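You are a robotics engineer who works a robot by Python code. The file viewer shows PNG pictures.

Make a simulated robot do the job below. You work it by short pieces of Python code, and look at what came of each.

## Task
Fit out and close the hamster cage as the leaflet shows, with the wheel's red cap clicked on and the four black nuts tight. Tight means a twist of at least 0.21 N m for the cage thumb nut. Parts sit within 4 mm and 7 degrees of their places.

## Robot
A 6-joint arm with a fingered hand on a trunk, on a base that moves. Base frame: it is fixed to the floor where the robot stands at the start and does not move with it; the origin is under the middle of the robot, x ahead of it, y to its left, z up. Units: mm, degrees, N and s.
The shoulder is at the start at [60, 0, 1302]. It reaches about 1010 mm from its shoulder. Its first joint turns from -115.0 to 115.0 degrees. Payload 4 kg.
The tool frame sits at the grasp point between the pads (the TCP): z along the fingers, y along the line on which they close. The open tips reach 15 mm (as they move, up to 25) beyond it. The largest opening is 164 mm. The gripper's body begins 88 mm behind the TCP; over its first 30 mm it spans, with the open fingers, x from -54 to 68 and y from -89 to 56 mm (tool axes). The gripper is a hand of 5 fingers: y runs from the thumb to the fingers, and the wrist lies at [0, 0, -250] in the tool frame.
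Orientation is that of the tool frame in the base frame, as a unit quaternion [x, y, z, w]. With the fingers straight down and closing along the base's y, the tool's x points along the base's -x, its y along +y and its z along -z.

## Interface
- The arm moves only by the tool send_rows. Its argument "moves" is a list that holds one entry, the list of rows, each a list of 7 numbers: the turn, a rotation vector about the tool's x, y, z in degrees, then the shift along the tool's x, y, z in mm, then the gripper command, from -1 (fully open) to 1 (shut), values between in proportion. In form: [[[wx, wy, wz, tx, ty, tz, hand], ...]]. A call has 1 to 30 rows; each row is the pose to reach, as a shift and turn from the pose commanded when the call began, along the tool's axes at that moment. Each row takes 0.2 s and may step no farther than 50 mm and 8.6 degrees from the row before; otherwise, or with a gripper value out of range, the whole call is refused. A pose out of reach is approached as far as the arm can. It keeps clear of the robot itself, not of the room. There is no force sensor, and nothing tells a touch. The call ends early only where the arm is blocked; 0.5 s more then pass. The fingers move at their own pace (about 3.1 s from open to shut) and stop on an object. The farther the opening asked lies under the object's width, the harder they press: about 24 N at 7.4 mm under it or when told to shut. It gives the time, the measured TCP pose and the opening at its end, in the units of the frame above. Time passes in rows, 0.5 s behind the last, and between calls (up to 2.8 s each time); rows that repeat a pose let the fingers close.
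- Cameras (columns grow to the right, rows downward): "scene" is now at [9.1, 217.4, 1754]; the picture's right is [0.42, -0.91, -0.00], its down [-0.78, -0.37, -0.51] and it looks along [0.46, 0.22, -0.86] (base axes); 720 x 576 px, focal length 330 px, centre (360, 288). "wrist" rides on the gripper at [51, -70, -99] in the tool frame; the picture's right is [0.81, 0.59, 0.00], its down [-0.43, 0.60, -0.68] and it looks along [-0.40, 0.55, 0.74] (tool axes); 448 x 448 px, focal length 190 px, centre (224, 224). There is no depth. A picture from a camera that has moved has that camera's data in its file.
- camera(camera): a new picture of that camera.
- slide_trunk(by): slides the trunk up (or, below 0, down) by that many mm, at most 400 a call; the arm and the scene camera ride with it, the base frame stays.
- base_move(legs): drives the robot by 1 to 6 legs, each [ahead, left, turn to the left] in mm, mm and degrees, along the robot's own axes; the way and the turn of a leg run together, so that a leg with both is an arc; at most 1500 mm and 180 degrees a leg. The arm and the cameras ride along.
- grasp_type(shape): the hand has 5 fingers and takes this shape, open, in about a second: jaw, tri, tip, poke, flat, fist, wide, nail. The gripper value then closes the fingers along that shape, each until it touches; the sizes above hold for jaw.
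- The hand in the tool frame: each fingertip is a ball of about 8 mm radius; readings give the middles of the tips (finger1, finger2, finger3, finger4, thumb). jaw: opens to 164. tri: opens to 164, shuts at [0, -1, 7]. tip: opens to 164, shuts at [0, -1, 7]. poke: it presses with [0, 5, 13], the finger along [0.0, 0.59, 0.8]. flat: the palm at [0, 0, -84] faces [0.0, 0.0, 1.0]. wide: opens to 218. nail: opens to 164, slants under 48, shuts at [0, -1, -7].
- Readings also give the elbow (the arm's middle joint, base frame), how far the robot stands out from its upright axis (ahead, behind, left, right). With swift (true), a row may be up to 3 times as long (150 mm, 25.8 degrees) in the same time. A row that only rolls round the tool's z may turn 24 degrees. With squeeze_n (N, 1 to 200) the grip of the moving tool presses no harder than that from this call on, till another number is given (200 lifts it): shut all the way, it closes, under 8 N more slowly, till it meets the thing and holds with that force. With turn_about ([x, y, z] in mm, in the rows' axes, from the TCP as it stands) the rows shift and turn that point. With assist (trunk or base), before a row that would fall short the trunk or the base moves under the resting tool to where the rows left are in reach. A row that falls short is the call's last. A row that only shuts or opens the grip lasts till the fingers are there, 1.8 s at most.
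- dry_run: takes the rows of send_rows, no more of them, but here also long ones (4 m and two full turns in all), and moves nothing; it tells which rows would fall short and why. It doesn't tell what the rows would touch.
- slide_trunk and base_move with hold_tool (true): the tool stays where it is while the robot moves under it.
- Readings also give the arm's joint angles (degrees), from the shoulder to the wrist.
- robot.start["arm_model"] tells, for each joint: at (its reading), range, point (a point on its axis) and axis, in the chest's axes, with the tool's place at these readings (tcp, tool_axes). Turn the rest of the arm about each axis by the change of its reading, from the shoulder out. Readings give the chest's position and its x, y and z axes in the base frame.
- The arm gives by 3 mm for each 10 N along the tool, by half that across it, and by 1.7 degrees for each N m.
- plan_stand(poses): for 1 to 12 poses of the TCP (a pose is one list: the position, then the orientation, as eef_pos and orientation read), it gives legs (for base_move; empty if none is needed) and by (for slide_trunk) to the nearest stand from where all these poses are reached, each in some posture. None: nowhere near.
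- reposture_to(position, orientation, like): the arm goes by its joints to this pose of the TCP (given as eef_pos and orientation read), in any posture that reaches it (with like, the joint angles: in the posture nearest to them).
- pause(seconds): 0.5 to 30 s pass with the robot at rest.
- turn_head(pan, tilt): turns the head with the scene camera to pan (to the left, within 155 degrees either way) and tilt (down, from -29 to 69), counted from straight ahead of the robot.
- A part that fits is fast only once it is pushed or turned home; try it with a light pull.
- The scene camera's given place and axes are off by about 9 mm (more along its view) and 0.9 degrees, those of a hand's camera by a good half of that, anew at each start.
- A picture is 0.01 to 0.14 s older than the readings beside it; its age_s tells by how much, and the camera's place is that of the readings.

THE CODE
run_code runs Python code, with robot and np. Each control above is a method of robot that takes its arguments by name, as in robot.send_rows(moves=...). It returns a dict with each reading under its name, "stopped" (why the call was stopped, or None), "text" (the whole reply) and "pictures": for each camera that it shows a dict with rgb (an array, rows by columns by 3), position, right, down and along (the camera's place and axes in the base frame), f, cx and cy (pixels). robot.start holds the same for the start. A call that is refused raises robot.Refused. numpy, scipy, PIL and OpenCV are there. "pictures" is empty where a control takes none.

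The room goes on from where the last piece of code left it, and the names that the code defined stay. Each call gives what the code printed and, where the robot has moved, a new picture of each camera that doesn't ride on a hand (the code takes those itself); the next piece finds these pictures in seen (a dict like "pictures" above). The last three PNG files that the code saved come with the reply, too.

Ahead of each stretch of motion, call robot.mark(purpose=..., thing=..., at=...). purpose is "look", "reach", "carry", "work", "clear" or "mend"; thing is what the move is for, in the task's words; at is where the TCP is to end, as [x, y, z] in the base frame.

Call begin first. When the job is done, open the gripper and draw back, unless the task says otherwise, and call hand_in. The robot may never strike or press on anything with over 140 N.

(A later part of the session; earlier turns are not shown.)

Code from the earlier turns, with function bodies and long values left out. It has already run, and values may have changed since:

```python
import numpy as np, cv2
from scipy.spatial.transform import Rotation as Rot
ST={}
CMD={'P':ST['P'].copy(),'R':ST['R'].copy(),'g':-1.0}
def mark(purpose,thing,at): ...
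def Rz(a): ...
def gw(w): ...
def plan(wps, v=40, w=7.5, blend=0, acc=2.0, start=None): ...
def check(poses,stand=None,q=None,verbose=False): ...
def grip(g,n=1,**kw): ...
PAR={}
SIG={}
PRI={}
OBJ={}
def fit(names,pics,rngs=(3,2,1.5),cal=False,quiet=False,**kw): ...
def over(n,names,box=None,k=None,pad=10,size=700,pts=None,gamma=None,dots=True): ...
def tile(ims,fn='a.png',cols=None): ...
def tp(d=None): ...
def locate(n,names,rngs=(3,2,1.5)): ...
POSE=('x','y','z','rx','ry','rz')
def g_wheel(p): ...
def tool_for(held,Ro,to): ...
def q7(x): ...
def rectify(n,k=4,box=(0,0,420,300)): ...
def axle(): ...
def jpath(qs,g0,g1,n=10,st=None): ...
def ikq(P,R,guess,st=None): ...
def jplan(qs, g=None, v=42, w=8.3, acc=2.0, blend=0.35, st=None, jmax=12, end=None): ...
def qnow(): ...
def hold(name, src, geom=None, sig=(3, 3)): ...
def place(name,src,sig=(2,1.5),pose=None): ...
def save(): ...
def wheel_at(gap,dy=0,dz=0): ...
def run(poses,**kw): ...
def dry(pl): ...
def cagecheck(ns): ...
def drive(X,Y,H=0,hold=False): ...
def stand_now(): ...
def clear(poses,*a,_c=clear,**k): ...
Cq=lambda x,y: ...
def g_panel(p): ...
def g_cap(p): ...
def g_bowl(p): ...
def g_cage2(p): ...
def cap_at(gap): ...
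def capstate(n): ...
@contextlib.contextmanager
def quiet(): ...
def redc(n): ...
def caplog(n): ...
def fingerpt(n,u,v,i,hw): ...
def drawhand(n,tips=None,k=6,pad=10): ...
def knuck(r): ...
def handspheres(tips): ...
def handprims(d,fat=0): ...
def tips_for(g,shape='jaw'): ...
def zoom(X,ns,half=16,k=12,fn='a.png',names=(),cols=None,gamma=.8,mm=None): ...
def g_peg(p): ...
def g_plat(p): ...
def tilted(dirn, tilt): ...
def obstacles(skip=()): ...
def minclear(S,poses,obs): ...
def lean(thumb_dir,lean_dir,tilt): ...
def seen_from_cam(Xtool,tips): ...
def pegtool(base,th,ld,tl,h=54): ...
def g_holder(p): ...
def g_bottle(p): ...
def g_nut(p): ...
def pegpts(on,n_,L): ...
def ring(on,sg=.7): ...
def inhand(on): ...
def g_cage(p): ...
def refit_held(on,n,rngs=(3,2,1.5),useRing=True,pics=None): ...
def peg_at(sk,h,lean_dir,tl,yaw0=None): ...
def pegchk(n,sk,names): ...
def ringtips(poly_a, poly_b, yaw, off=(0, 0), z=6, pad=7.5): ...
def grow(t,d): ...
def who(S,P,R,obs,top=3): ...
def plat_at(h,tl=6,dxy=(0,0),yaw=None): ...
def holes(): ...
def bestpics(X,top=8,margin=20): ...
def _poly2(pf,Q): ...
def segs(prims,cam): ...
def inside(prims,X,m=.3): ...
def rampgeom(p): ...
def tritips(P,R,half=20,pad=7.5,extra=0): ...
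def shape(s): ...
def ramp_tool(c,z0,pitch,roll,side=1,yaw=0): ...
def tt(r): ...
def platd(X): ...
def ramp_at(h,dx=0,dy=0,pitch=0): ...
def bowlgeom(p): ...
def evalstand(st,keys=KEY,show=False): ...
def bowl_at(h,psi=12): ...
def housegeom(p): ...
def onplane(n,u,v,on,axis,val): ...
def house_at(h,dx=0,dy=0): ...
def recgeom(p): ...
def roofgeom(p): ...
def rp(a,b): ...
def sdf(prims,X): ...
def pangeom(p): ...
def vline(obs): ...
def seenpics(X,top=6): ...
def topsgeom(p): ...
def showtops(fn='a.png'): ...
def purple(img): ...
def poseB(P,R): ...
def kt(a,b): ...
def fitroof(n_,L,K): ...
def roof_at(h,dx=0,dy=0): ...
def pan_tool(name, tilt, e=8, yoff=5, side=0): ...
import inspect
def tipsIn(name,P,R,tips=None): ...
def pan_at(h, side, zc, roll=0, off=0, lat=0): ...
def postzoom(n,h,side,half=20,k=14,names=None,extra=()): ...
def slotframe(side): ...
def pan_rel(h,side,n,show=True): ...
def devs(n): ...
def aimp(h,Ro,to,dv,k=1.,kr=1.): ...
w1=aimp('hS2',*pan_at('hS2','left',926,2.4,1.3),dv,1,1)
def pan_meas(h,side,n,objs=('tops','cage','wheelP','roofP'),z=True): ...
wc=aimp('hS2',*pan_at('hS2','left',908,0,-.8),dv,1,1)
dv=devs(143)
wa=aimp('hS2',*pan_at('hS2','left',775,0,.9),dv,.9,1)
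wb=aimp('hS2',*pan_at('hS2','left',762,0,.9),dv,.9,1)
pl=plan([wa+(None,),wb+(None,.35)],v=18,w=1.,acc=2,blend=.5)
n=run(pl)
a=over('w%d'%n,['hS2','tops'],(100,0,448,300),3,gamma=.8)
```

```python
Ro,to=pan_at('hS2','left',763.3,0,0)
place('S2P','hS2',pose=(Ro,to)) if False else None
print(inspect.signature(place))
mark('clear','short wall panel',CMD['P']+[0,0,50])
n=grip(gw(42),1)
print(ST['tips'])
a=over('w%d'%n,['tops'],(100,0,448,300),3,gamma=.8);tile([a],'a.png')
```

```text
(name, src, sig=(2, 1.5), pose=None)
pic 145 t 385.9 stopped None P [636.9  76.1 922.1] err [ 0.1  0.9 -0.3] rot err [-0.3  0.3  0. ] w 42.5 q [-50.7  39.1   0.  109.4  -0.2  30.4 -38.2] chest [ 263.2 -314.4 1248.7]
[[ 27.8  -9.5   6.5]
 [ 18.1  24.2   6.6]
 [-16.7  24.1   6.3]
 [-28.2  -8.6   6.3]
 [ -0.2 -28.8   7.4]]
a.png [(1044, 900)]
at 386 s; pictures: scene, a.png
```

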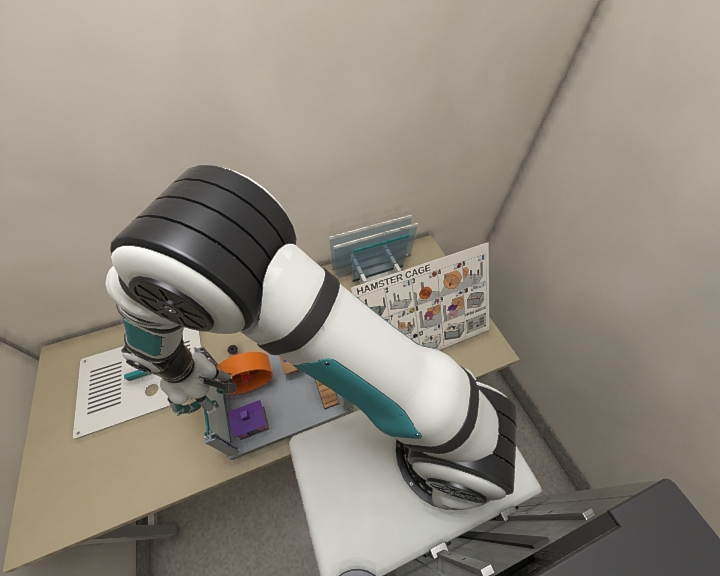

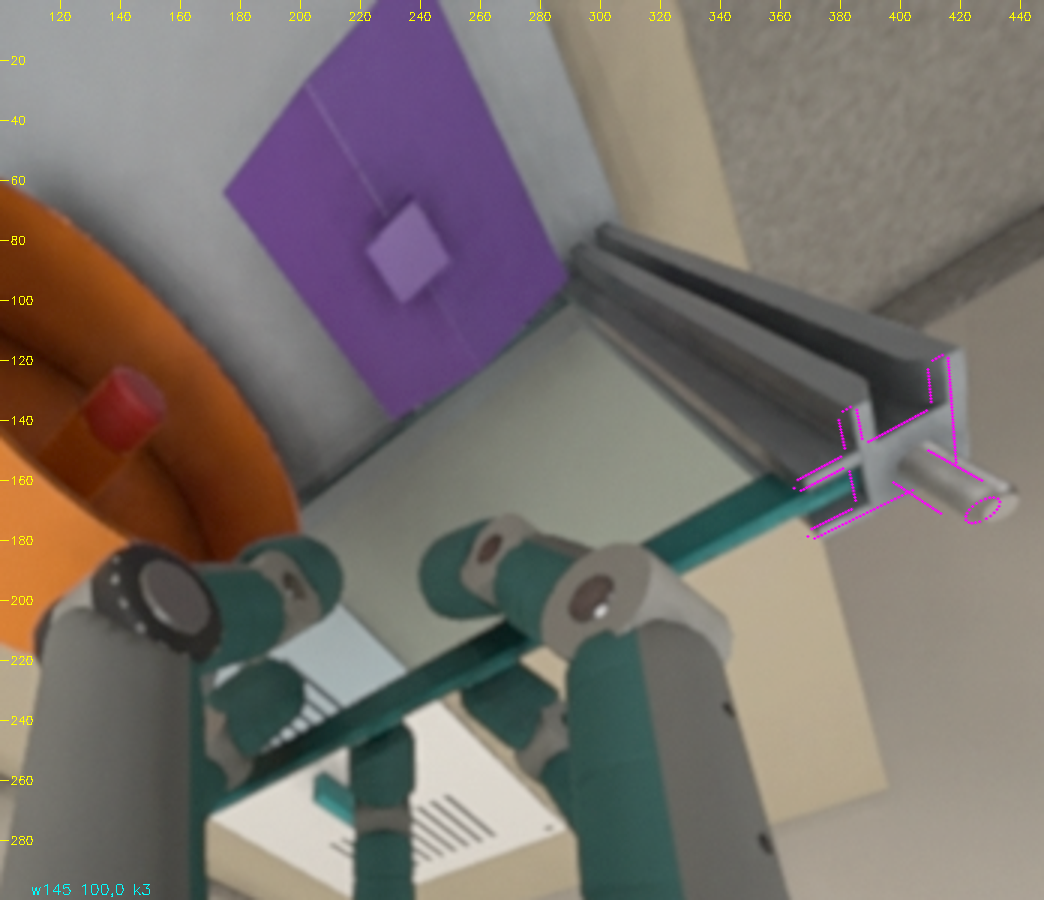

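```python
locate(145,['tops','wheelP','roofP'])
try:
    place('S2P','hS2',pose=(Ro,to))
except Exception as e:
    import traceback;traceback.print_exc()
print(OBJ['S2P'].pose(),OBJ['S2P'].pics,OBJ['hS2'].pics)
print([o[0] if isinstance(o,tuple) else o for o in obstacles()][:60] if not isinstance(obstacles(),dict) else obstacles().keys())
```

```text
w145 dp [ 0.6 -0.1  0.2  0.1 -0.3  0.1] sd [0.1 0.1 0.1] {'tops': (56, 0.3), 'wheelP': (254, 0.23), 'roofP': (230, 0.21)} tool [637.5  75.9 922.3]
(array([[-0., -1.,  0.],
       [ 1., -0.,  0.],
       [ 0.,  0.,  1.]]), array([639.7,  81.2, 929.2])) [146, 999] [139, 145]
['table', 'cage', 'leaf', 'lid', 'wall', 'stand', 'wheelP', 'L1', 'L2', 'S1', 'rack', 'capP', 'holder', 'bottle', 'nut0', 'nut1', 'nut2', 'nut3', 'peg1P', 'peg2P', 'platP', 'rampP', 'bowlP', 'hrec', 'houseP', 'roofP', 'tops', 'S2P']
at 386 s; pictures: none, as the robot has not moved
```

```python
def rtips(r,z=6.5): return np.array([[r*np.cos(a),r*np.sin(a),z] for a in np.radians([-18,54,126,198,-90])])
for tilt in (8,10,12,14):
    Pg,Rg=pan_tool('S1',tilt,10,5.5);print(tilt,Pg,who(handspheres(rtips(26)),Pg,Rg,obstacles(),4))
Pg,Rg=pan_tool('S1',12,10,5.5)
P0=CMD['P'].copy();R0_=CMD['R']
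Ph=Pg+[0,0,34]-np.array([2,0.5,-.5])
wps=[(P0+[0,0,40],None,None,.6),([700,30,1010],Rz(-12)@R0_,None),([850,-200,1050],Rz(-55)@R0_,gw(36)),([925,-440,1040],Rg,None),(Ph+[0,0,30],Rg,None,.8),(Ph,Rg,None,.5)]
pl=plan(wps,v=44,w=7.5,blend=1.2);check(pl)
clear(pl,None,rtips(29),())
```

```text
8 [ 935.7 -491.3  905.9] [(('L2', 2), 2.4), (('L2', 1), 2.5), (('S1', 3), 3.2), (('S1', 0), 3.2)]
10 [ 935.6 -491.3  905.7] [(('S1', 3), 3.1), (('S1', 0), 3.1), (('L2', 2), 3.3), (('L2', 1), 3.4)]
12 [ 935.5 -491.3  905.5] [(('S1', 0), 2.9), (('S1', 3), 2.9), (('L2', 2), 4.3), (('L2', 1), 4.4)]
14 [ 935.4 -491.3  905.3] [(('S1', 3), 2.8), (('S1', 0), 2.8), (('L2', 2), 5.1), (('L2', 1), 5.1)]
22 rows; max err 0.0 qmin [-50.5  27.2  90.8  -0.6  30.  -38.3] qmax [ 18.3  47.5 110.3   7.7  45.9 -18.1] max step 4.795861322697704 end [ 18.3  47.5  90.8   7.7  30.  -24.5]
clear: S2P/f1 4.1@0, S2P/f4 5.4@0, S2P/f3 8.0@0.5, S2P/f2 8.8@0.5, S1/f1 16.0@21, S1/f4 16.0@21, L2/f3 22.7@21, L2/f2 22.8@21, S1/f2 23.1@21, S1/f3 23.1@21
at 386 s; pictures: none, as the robot has not moved
```

```python
dry(pl)
run(pl[:3]) if False else None
mark('reach','second short wall panel',Pg)
n=run(pl)
def rack_meas(n,names):
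    fit(names,['w%d'%n,'w136','w137'] if n<150 else ['w%d'%n],(3,2,1.5),only=POSE,pp=True)
locate(n,['S1','L2','L1'])
a=over('w%d'%n,['S1','L2'],(100,40,448,340),3,gamma=.8);tile([a],'a.png')
```

```text
dry: ['every row is in reach']
pic 146 t 391.5 stopped None P [ 934.8 -489.9  938.1] err [ 1.3  1.9 -1.8] rot err [-0.2  0.6  0.2] w 36.6 q [ 17.7  47.1   0.   91.2   6.9  30.  -23.6] chest [ 264.8 -317.7 1248.9]
w146 dp [-0.9 -0.  -0.6  0.   0.1 -0. ] sd [0.2 0.1 0.2] {'S1': (165, 0.19), 'L2': (159, 0.39), 'L1': (93, 0.41)} tool [ 933.8 -489.9  937.6]
a.png [(1044, 900)]
at 392 s; pictures: scene, a.png
```

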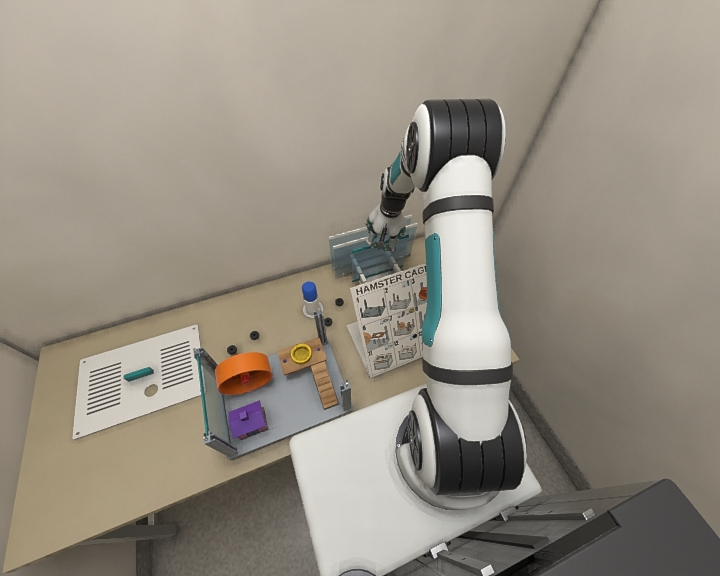

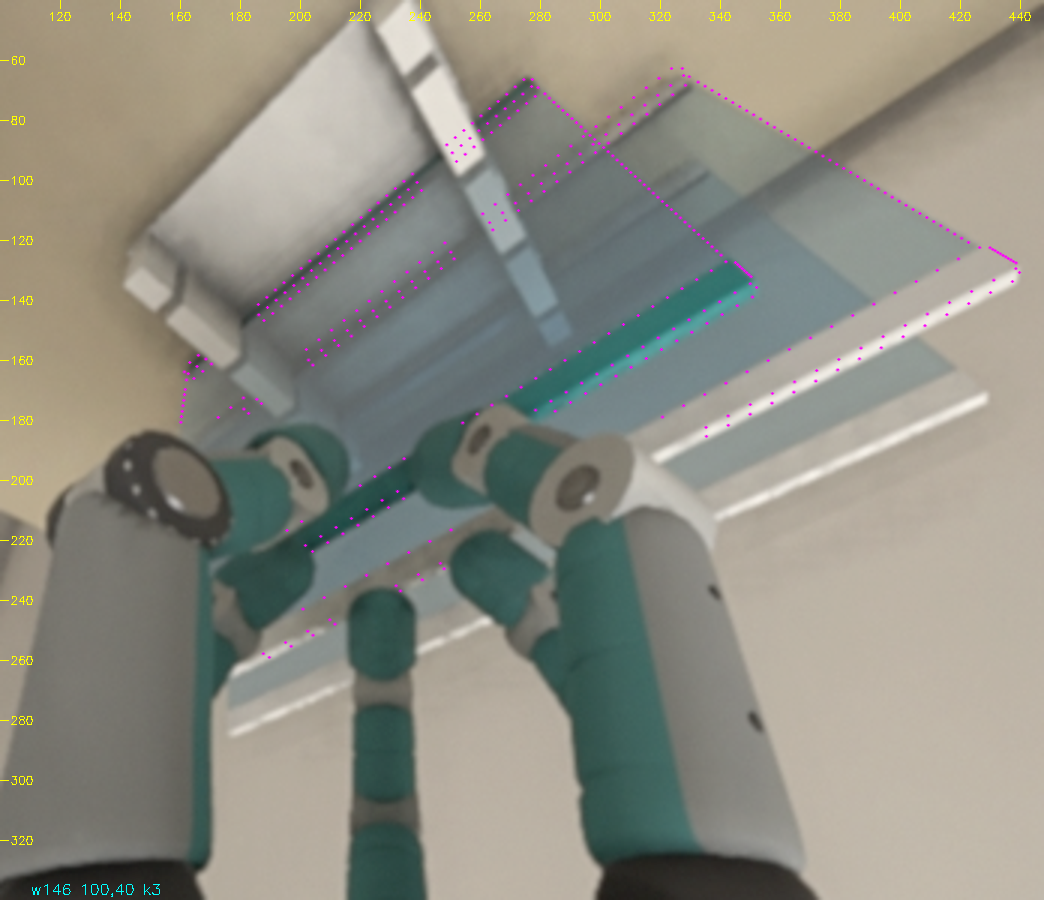

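```python
print(OBJ['L2'].keys,OBJ['S1'].keys)
Pa,Ra=tp('w146');print(tipsIn('S1',Pa,Ra))
Pg,Rg=pan_tool('S1',12,11,5.5);dv=devs(146);print(dv[0],np.degrees(dv[1]))
Pc=Pg-dv[0]-np.array([0.8,0,0.5]);Rc=Rot.from_rotvec(-0.8*dv[1]).as_matrix()@Rg
print(CMD['P'],Pc,who(handspheres(rtips(26)),Pg,Rg,obstacles(),4))
pl=plan([(Pc+[0,0,22],Rc,None),(Pc,Rc,None)],v=12,blend=.5)
n=run(pl)
locate(n,['S1','L2'])
Pa,Ra=tp('w%d'%n);print(n,Pa-Pg)
print(tipsIn('S1',Pa,Ra))
a=over('w%d'%n,['S1','L2'],(100,40,448,340),3,gamma=.8);tile([a],'a.png')
```

```text
{'x': 'L2.x', 'y': 'L2.y', 'z': 'L2.z', 'rx': 'L2.rx', 'ry': 'L2.ry', 'rz': 'L2.rz', 't': 'S2.t', 'hs': 'S2.hs', 'h': 'S2.h', 'w': 'L2.w'} {'x': 'S1.x', 'y': 'S1.y', 'z': 'S1.z', 'rx': 'S1.rx', 'ry': 'S1.ry', 'rz': 'S1.rz', 't': 'S2.t', 'hs': 'S2.hs', 'h': 'S2.h', 'w': 'S2.w'}
[[-13.6  25.2  16.4]
 [ 15.4  16.9  22.6]
 [ 13.6 -13.4  24.1]
 [-13.4 -23.6  17.3]
 [-31.1   1.8  13. ]]
[ 0.4  1.8 -2.4] [-0.2  0.6  0.2]
[ 933.5 -491.8  940. ] [ 934.3 -493.1  906.4] [(('S1', 0), 2.9), (('S1', 3), 2.9), (('L2', 2), 3.8), (('L2', 1), 3.9)]
pic 147 t 392.8 stopped None P [ 937.3 -491.   907. ] err [3.  2.1 0.6] rot err [-0.   0.4  0.4] w 36.6 q [ 17.9  51.    0.   89.9   8.7  27.1 -25.4] chest [ 264.9 -317.8 1248.9]
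w147 dp [-0.8 -0.2 -0.7  0.   0.1 -0. ] sd [0.2 0.1 0.2] {'S1': (168, 0.25), 'L2': (133, 0.42)} tool [ 936.5 -491.2  906.4]
147 [1.1 0.1 1.9]
[[-11.2  24.  -14.8]
 [ 17.7  15.7  -8.3]
 [ 15.9 -14.6  -6.9]
 [-10.9 -24.8 -14.1]
 [-28.6   0.6 -18.6]]
a.png [(1044, 900)]
at 393 s; pictures: scene, a.png
```

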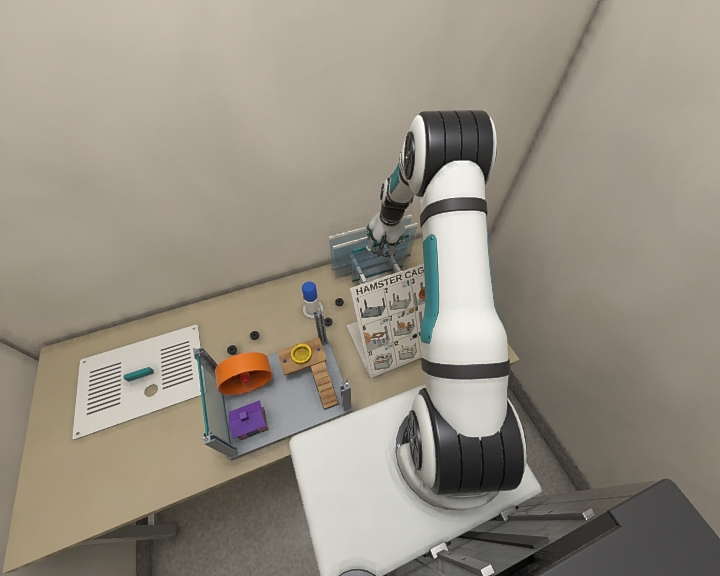

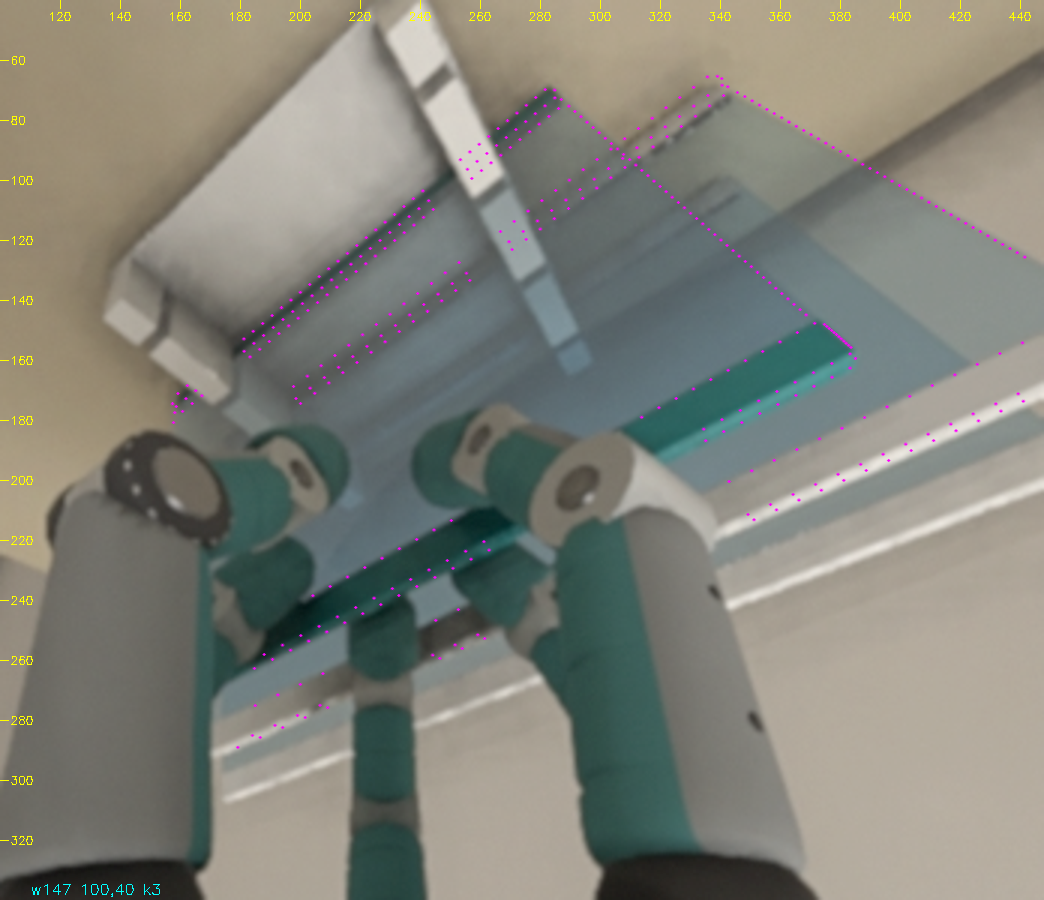

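```python
dv=devs(147);print(dv[0],np.degrees(dv[1]))
Pq,Rq=pan_tool('S1',0.5,11,3.8)
print(who(handspheres(rtips(18.5)),Pq,Rq,obstacles(skip=('S1',)),2))
Rc=Rot.from_rotvec(-0.8*dv[1]).as_matrix()@Rq;Pc=Pq-0.9*dv[0]
pl=plan([(Pc,Rc,gw(22))],v=12,w=4)
pl+= [(Pc,Rc,gw(8))]*2
n=run(pl,squeeze_n=20)
print(ST['tips'])
locate(n,['L2','L1'])
Pa,Ra=tp('w%d'%n);print(tipsIn('S1',Pa,Ra))
hold('hS1','S1')
PRI['hS1.y']=PAR['hS1.y']=(ST['tips'][[0,3],1].mean()+ST['tips'][[1,2],1].mean())/2;SIG['hS1.y']=.3
fit(['hS1'],['w%d'%n],(4,3,2,1.5),only=POSE)
a=over('w%d'%n,['hS1'],(100,40,448,340),3,gamma=.8);tile([a],'a.png')
```

```text
[ 2.2  2.  -0.1] [-0.   0.4  0.4]
[(('L2', 2), 0.8), (('L2', 1), 0.9)]
pic 148 t 399.3 stopped None P [ 938.9 -491.1  905.1] err [ 3.   1.9 -0.7] rot err [-0.1  0.5  0. ] w 15.0 q [ 16.4  56.7   0.   77.4   0.2  44.7 -16.3] chest [ 265.2 -317.8 1248.9]
[[ 8.2 -3.1  3.9]
 [ 6.7 10.8  3.4]
 [-7.  12.1  3.3]
 [-7.8 -3.4  3.8]
 [-0.2 -8.7  3.4]]
w148 dp [-0.3  0.6 -1.  -0.   0.1  0. ] sd [0.3 0.3 0.2] {'L2': (149, 0.37), 'L1': (81, 0.39)} tool [ 938.6 -490.5  904.1]
[[ -6.2   8.9 -12.1]
 [  7.7   7.4 -11.5]
 [  8.9  -6.3 -11.4]
 [ -6.6  -7.1 -12. ]
 [-11.9   0.6 -11.6]]
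hS1 {'x': '-1.75+-0.23', 'y': '4.13+-0.29', 'z': '-10.23+-0.37', 'rx': '0.22+-0.09', 'ry': '0.11+-0.12', 'rz': '-0.21+-0.14', 't': np.float64(3.71), 'hs': np.float64(10.19), 'h': np.float64(165.89), 'w': np.float64(199.38)}
hS1     {'w148': (156, 0.15)}
a.png [(1044, 900)]
at 400 s; pictures: scene, a.png
```

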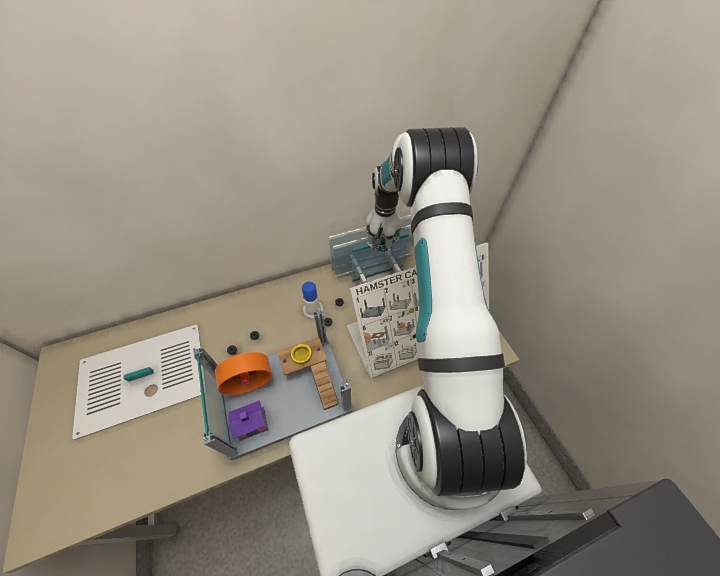

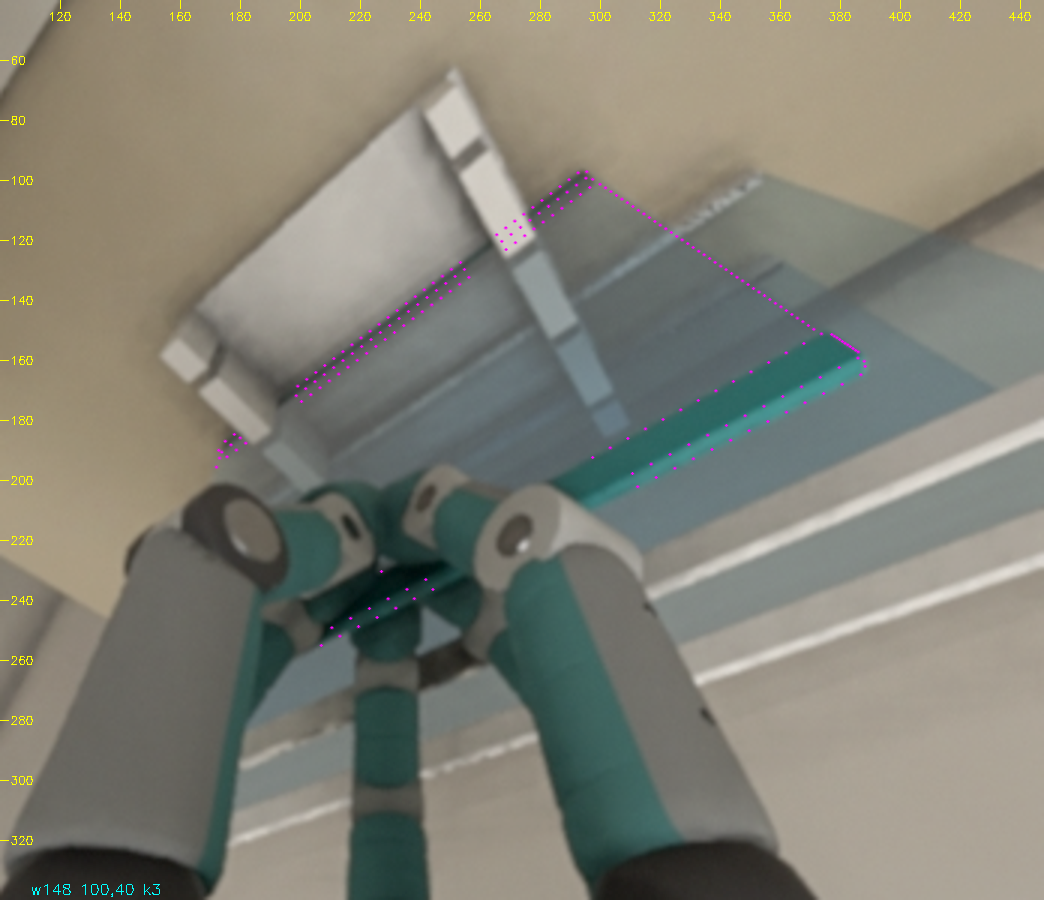

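```python
Ro,to=pan_at('hS1','right',957,1.5,0.5);Ph,Rh=tool_for('hS1',Ro,to);print(Ph)
Ph=Ph-np.array([2.5,1.5,-1.]) 
P0=CMD['P'].copy();R0_=CMD['R']
wps=[(P0+[-0.5,0,20],None,None,.35),(P0+[-1,0,62],None,None,.6),(P0+[-8,60,160],None,None),([890,-290,1150],Rz(12)@R0_,None),([800,-205,1160],Rz(50)@R0_,None),([690,-222,1150],Rz(86)@R0_,None),(Ph+[0,0,16],Rh,None,.7),(Ph,Rh,None,.4)]
pl=plan(wps,v=38,w=7,blend=1.0);check(pl)
clear(pl,'hS1',ST['tips'],('S1',))
```

```text
[ 638.8 -236.  1115.1]
27 rows; max err 0.0 qmin [-13.7  -8.9  78.4   0.1  44.1 -76.1] qmax [ 16.8  56.1 139.9   1.7  60.2 -10.2] max step 6.881732815936807 end [-13.7  -8.5 139.9   0.1  46.9 -76.1]
clear: rack/held -1.8@0, L2/f3 7.2@0, L2/f2 8.0@0, tops/held 10.9@26, table/held 13.1@0, L2/k3 24.0@0, L2/k2 24.1@0
at 400 s; pictures: none, as the robot has not moved
```

```python
if dry(pl):
    mark('carry','second short wall panel',Ph-[0,0,194])
    n=run(pl)
    print(ST['tips'])
    X=pan_meas('hS1','right',n,objs=('tops','cage','platP','rampP','bowlP'),z=False)
    a=over('w%d'%n,['hS1','tops'],(60,0,448,300),2.6,gamma=.8);tile([a],'b.png')
    postzoom(n,'hS1','right')
```

```text
dry: ['every row is in reach']
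pic 149 t 407.3 stopped None P [ 638.2 -234.5 1116.4] err [1.9 3.  0.2] rot err [-0.2  0.3  0.1] w 15.0 q [-14.   -8.    0.  139.3  -0.2  47.3 -75.7] chest [ 262.6 -316.1 1248.5]
[[ 8.2 -3.1  3.9]
 [ 5.9 10.4  3. ]
 [-7.  12.1  3.3]
 [-7.8 -3.4  3.8]
 [-0.2 -8.7  3.4]]
w149 dp [ 0.2  0.1 -0.9 -0.   0.   0. ] sd [0.2 0.2 0.3] {'tops': (57, 0.29), 'cage': (232, 0.18), 'platP': (80, 0.37), 'rampP': (43, 0.52), 'bowlP': (47, 0.21)} tool [ 638.5 -234.4 1115.5]
hS1 {'x': '-1.97+-0.22', 'y': '4.15+-0.29', 'z': '-9.78+-0.36', 'rx': '-0.93+-0.08', 'ry': '1.09+-0.11', 'rz': '-0.66+-0.12', 't': np.float64(3.71), 'hs': np.float64(10.19), 'h': np.float64(165.89), 'w': np.float64(199.38)}
hS1     {'w149': (194, 0.15)}
corners (normal, along, z): low+ [  3.3 103.2 959.2] low- [  5.2 -96.2 959.7] top+ [   0.8  103.6 1125. ] top- [   2.6  -95.7 1125.6]
b.png [(1008, 780)]
a.png [(560, 560), (560, 560), (560, 560), (560, 560)]
at 408 s; pictures: scene, b.png, a.png
```

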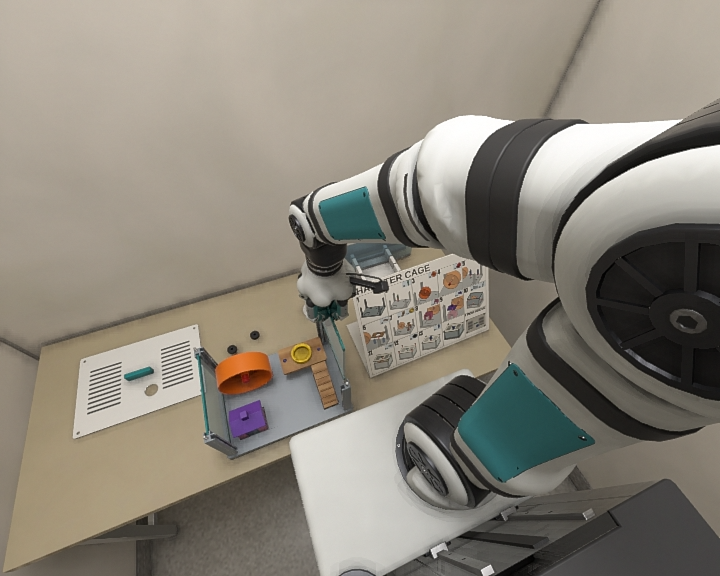

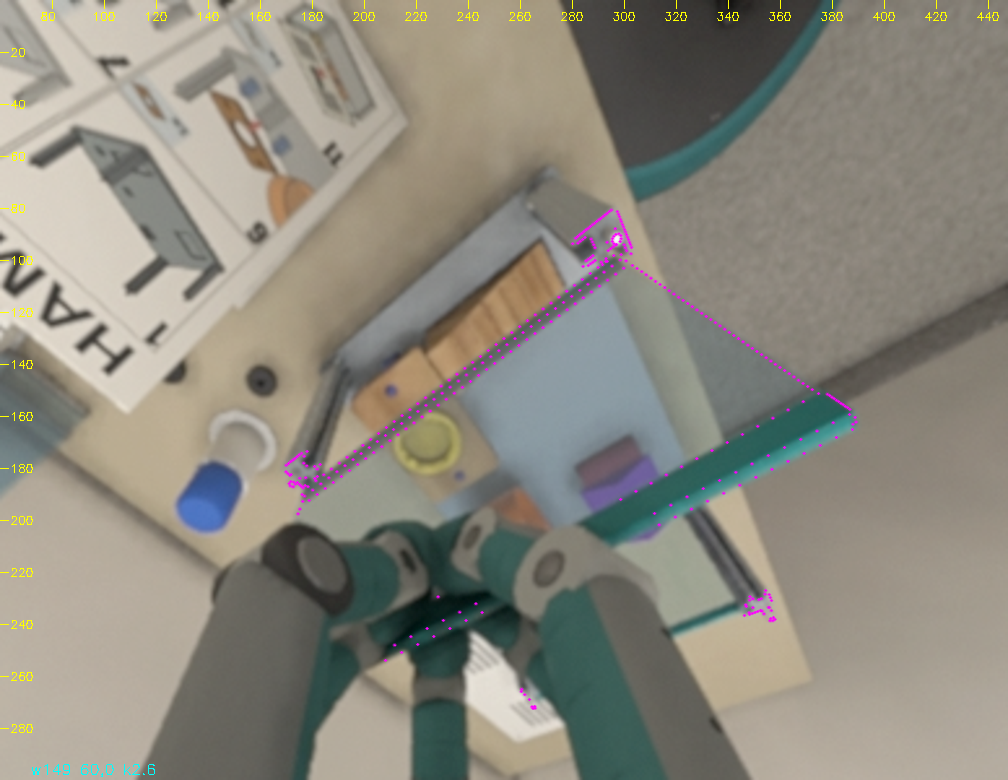

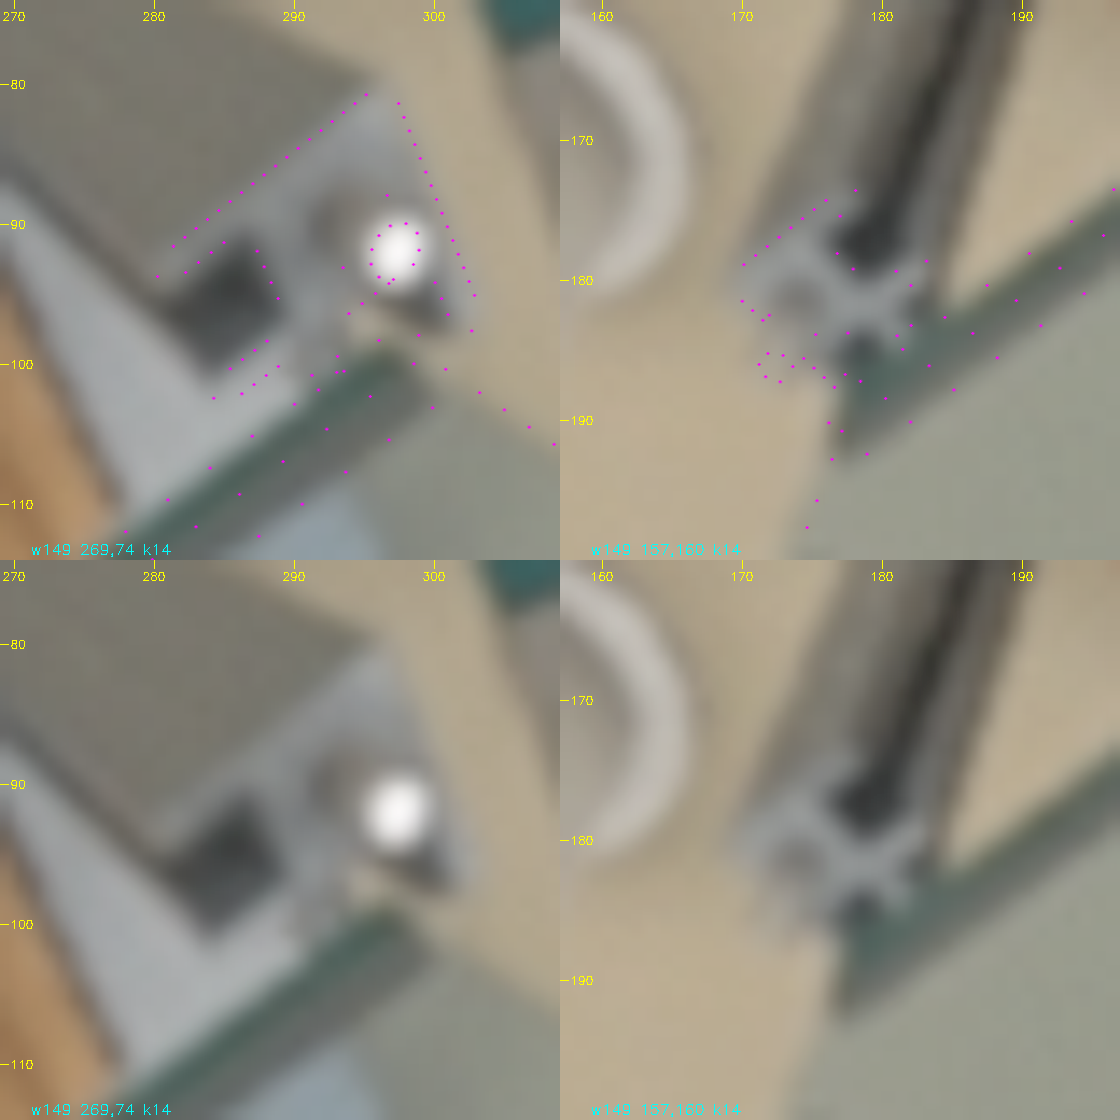

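```python
dv=devs(149);print(dv[0],np.degrees(dv[1]))
w0=aimp('hS1',*pan_at('hS1','right',953,2.0,2.5),dv,1,1)
w1=aimp('hS1',*pan_at('hS1','right',944,2.7,2.7),dv,1,1);w2=aimp('hS1',*pan_at('hS1','right',926,2.7,2.7),dv,1,1)
print(CMD['P'],w1[0],w2[0])
pl=plan([w0+(None,),w1+(None,),w2+(None,)],v=7,w=1.5,blend=.5);print(len(pl))
n=run(pl)
X=pan_meas('hS1','right',n,objs=('tops','cage','platP','bowlP'))
```

```text
[ 2.1  3.1 -0.6] [-0.3  0.4  0.1]
[ 636.3 -237.5 1116.1] [ 635.5 -239.4 1105.2] [ 635.5 -239.4 1087.2]
8
pic 150 t 411.6 stopped None P [ 638.4 -235.8 1088.4] err [3.  3.6 1.2] rot err [-0.2  0.3  0.2] w 15.0 q [-14.9  -6.    0.  142.3  -2.4  40.  -72.7] chest [ 262.5 -316.1 1248.5]
w150 dp [ 0.6  0.6 -0.4  0.   0.   0.1] sd [0.2 0.2 0.3] {'tops': (66, 0.35), 'cage': (236, 0.18), 'platP': (88, 0.35), 'bowlP': (54, 0.24)} tool [ 639.  -235.2 1087.9]
hS1 {'x': '-1.92+-0.23', 'y': '4.19+-0.29', 'z': '-9.74+-0.36', 'rx': '-0.78+-0.09', 'ry': '1.13+-0.11', 'rz': '-0.86+-0.12', 't': np.float64(3.71), 'hs': np.float64(10.19), 'h': np.float64(165.89), 'w': np.float64(199.38)}
hS1     {'w150': (199, 0.15)}
corners (normal, along, z): low+ [  0.2  95.7 927.4] low- [   1.4 -103.5  936.7] top+ [   0.4  103.4 1093.1] top- [   1.7  -95.7 1102.4]
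a.png [(560, 560), (560, 560), (560, 560), (560, 560)]
at 412 s; pictures: scene, a.png
```

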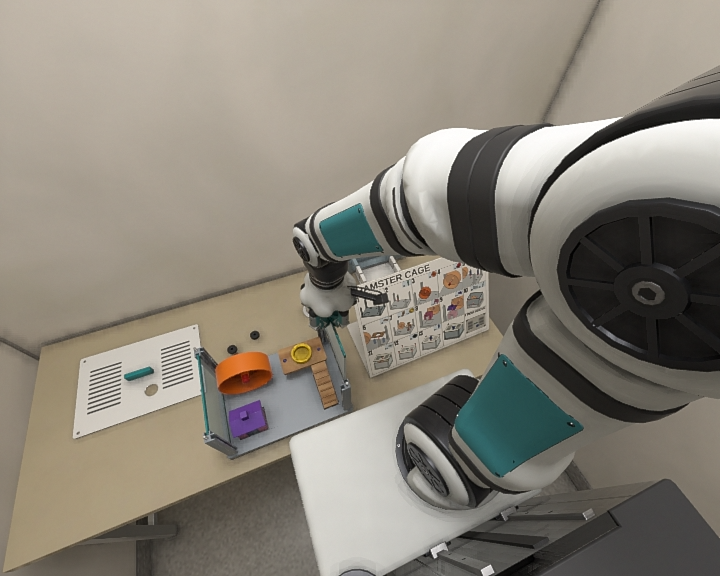

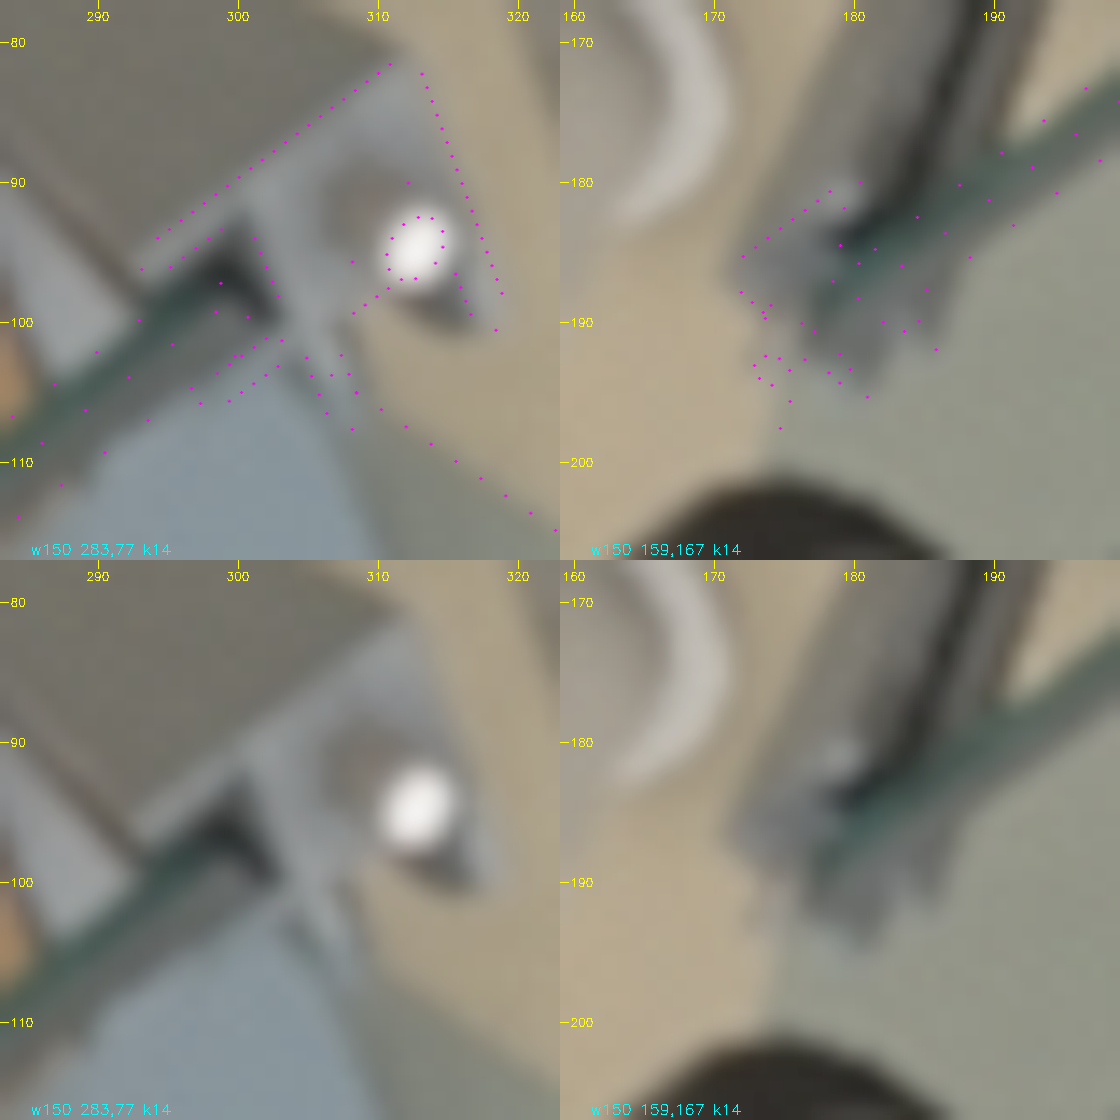

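```python
dv=devs(150);print(dv[0],np.degrees(dv[1]))
wa=aimp('hS1',*pan_at('hS1','right',924.5,2.3,-1.5,-.4),dv,1,1)
wb=aimp('hS1',*pan_at('hS1','right',921,0.3,-1.5,-.4),dv,1,1)
wc=aimp('hS1',*pan_at('hS1','right',908,0,-.3,-.4),dv,1,1)
print(CMD['P'],wa[0],wb[0],wc[0])
pl=plan([wa+(None,.5),wb+(None,.6),wc+(None,)],v=5,w=1.,acc=1,blend=.3);print(len(pl))
n=run(pl)
X=pan_meas('hS1','right',n,objs=('tops','cage','platP','bowlP'))
```

```text
[3.6 4.2 0.7] [-0.2  0.3  0.2]
[ 635.5 -239.4 1087.2] [ 631.  -240.9 1083.7] [ 636.5 -240.8 1076.9] [ 638.6 -240.8 1063.4]
9
pic 151 t 416.0 stopped None P [ 641.  -236.5 1064.2] err [2.5 4.2 0.8] rot err [-0.2  0.2  0. ] w 15.0 q [-14.   -0.5   0.  141.1  -1.3  38.1 -73.9] chest [ 262.7 -316.  1248.5]
w151 dp [ 0.6 -0.4 -0.7  0.   0.   0. ] sd [0.2 0.1 0.3] {'tops': (58, 0.32), 'cage': (242, 0.19), 'platP': (81, 0.42), 'bowlP': (51, 0.25)} tool [ 641.6 -236.9 1063.5]
hS1 {'x': '-1.85+-0.23', 'y': '4.12+-0.29', 'z': '-9.92+-0.37', 'rx': '-1.10+-0.08', 'ry': '0.94+-0.15', 'rz': '-1.03+-0.13', 't': np.float64(3.71), 'hs': np.float64(10.19), 'h': np.float64(165.89), 'w': np.float64(199.38)}
hS1     {'w151': (190, 0.17)}
corners (normal, along, z): low+ [ -0.   99.7 907. ] low- [  0.  -99.7 908.1] top+ [  -0.8  100.6 1072.8] top- [  -0.8  -98.8 1074. ]
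a.png [(560, 560), (560, 560), (560, 560), (560, 560)]
at 416 s; pictures: scene, a.png
```

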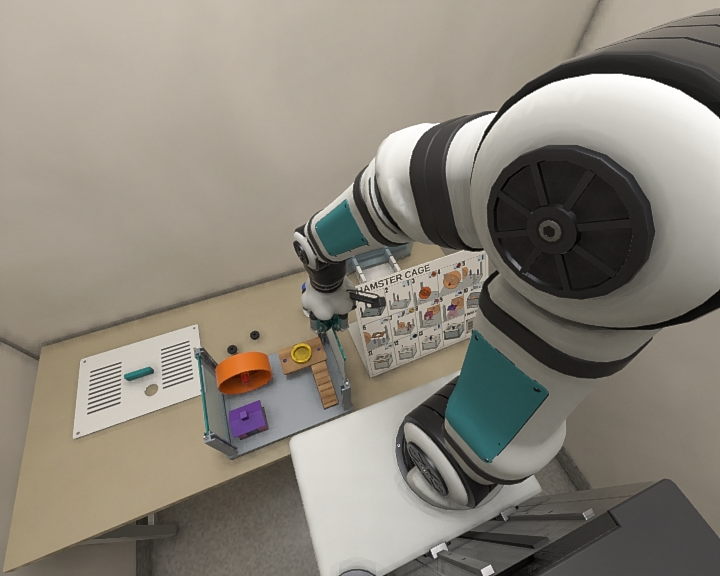

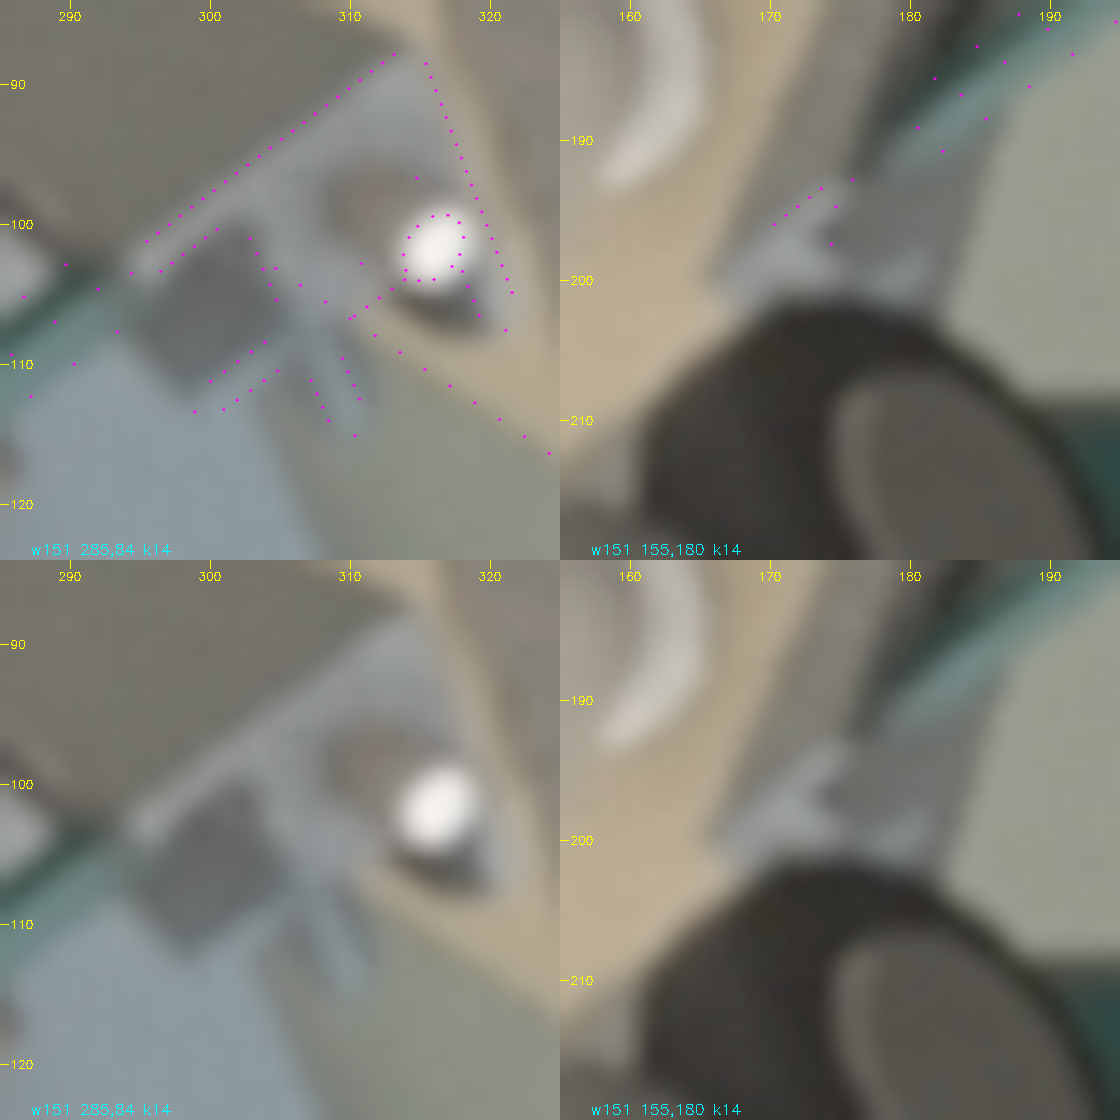

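```python
dv=devs(151);print(dv[0],np.degrees(dv[1]))
wa=aimp('hS1',*pan_at('hS1','right',775,0,.5),dv,.8,1)
wb=aimp('hS1',*pan_at('hS1','right',762,0,.5),dv,.8,1)
print(CMD['P'],wa[0],wb[0])
pl=plan([wa+(None,),wb+(None,.35)],v=18,w=1.,acc=2,blend=.5);print(len(pl));dry(pl);check(pl)
m=clear(pl,None,rtips(30),('S1',))
if m>10:
    n=run(pl)
    print(ST['tips'])
    X=pan_meas('hS1','right',n,objs=('tops','platP','bowlP'),z=False)
    a=over('w%d'%n,['hS1','tops'],(100,0,448,300),3,gamma=.8);tile([a],'a.png')
```

```text
[3.  3.8 0.1] [-0.2  0.2  0.1]
[ 638.6 -240.8 1063.4] [ 640.5 -239.2  930.9] [ 640.5 -239.2  917.9]
12
dry: ['every row is in reach']
12 rows; max err 0.0 qmin [-13.6  -0.  140.3  -3.9  13.2 -74.7] qmax [-13.2  25.6 142.3  -1.1  37.  -71.5] max step 3.298612262116862 end [-13.6  25.6 140.3  -3.9  13.2 -71.5]
clear: all > 25
pic 152 t 422.2 stopped None P [ 642.7 -236.4  919.8] err [2.2 2.8 1.9] rot err [-0.2  0.4  0.2] w 14.9 q [-14.2  25.3   0.  140.   -4.4  14.  -70.6] chest [ 262.8 -316.  1248.6]
[[ 8.2 -3.1  3.9]
 [ 5.9 10.4  3. ]
 [-5.8 10.8  2.8]
 [-7.8 -3.4  3.8]
 [-0.2 -8.7  3.4]]
w152 dp [ 0.8  0.6 -1.2 -0.  -0.   0. ] sd [0.1 0.2 0.2] {'tops': (109, 0.2), 'platP': (22, 0.42), 'bowlP': (1, 1.16)} tool [ 643.4 -235.8  918.6]
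hS1 {'x': '-0.76+-3.00', 'y': '4.09+-0.29', 'z': '-10.22+-0.40', 'rx': '-1.06+-0.09', 'ry': '0.65+-0.41', 'rz': '-0.90+-0.28', 't': np.float64(3.71), 'hs': np.float64(10.19), 'h': np.float64(165.89), 'w': np.float64(199.38)}
hS1     {'w152': (130, 0.11)}
corners (normal, along, z): low+ [  0.2  99.3 762.6] low- [   0.2 -100.1  763.2] top+ [  0.3  99.8 928.5] top- [  0.4 -99.6 929.1]
a.png [(1044, 900)]
at 422 s; pictures: scene, a.png
```

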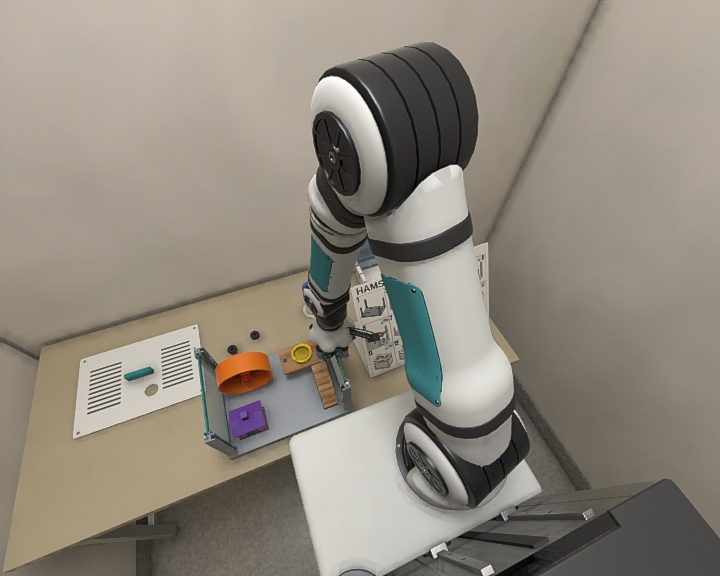

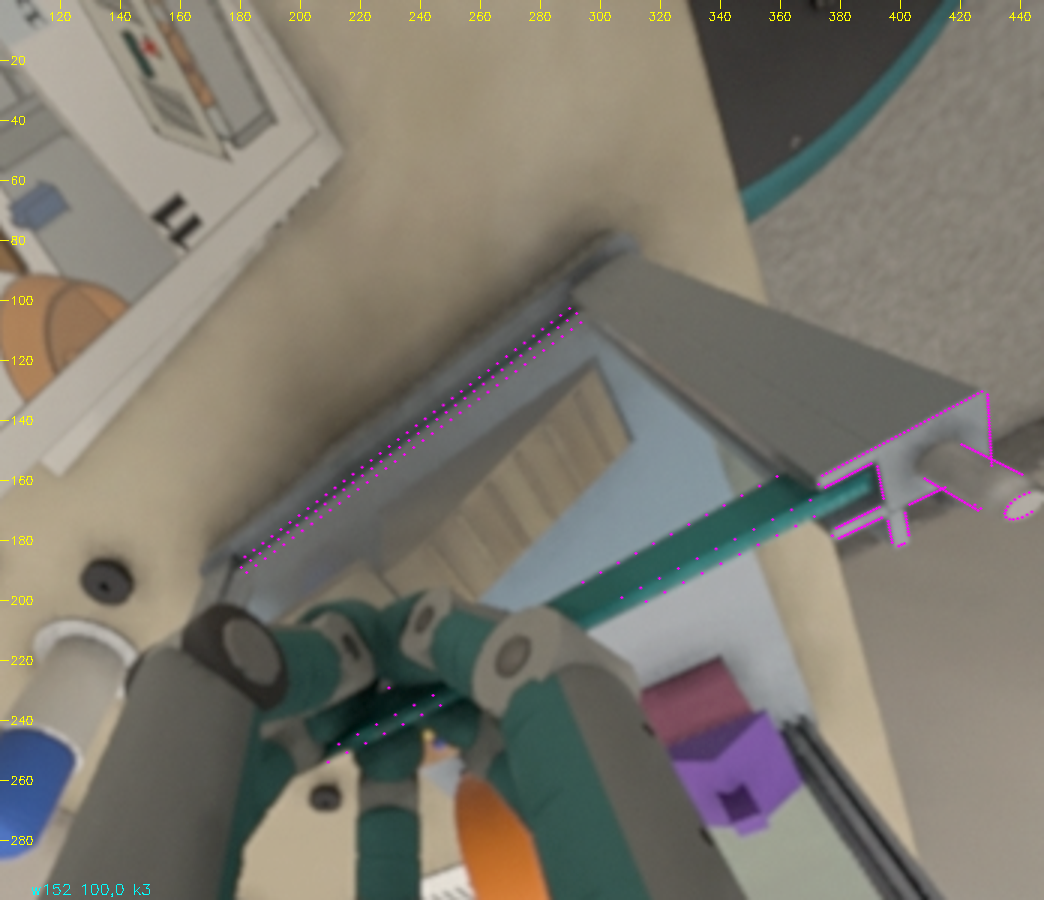

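```python
mark('clear','second short wall panel',CMD['P']+[0,0,50])
n=grip(gw(42),1)
print(ST['tips'])
place('S1P','hS1',pose=pan_at('hS1','right',763,0,0))
print({k:round(float(PAR[k]),2) for k in PAR if k[:3] in('L1.','L2.')})
ims=[over('w%d'%k,['L2','L1'],(260,40,448,240),4,gamma=.8) for k in (146,148)];tile(ims,'a.png',2)
```

```text
pic 153 t 424.3 stopped None P [ 642.6 -237.5  917.7] err [ 2.1  1.7 -0.2] rot err [-0.3  0.4  0.2] w 42.1 q [-14.1  25.6   0.  140.   -4.5  13.8 -70.5] chest [ 263.1 -316.  1248.5]
[[ 27.6  -8.8   6.7]
 [ 17.2  24.    6.3]
 [-16.5  24.2   5.9]
 [-27.3  -9.3   6.8]
 [  0.8 -28.7   7.3]]
{'L1.x': 1021.35, 'L1.y': -489.87, 'L1.z': 913.71, 'L1.rx': -0.22, 'L1.ry': -0.71, 'L1.rz': 0.51, 'L1.w': 299.0, 'L1.h': 168.0, 'L1.t': 4.0, 'L2.x': 978.37, 'L2.y': -489.45, 'L2.z': 913.4, 'L2.rx': -0.27, 'L2.ry': 0.47, 'L2.rz': 0.45, 'L2.w': 297.08, 'L2.h': 168.0, 'L2.t': 4.0}
a.png [(752, 800), (752, 800)]
at 424 s; pictures: scene, a.png
```

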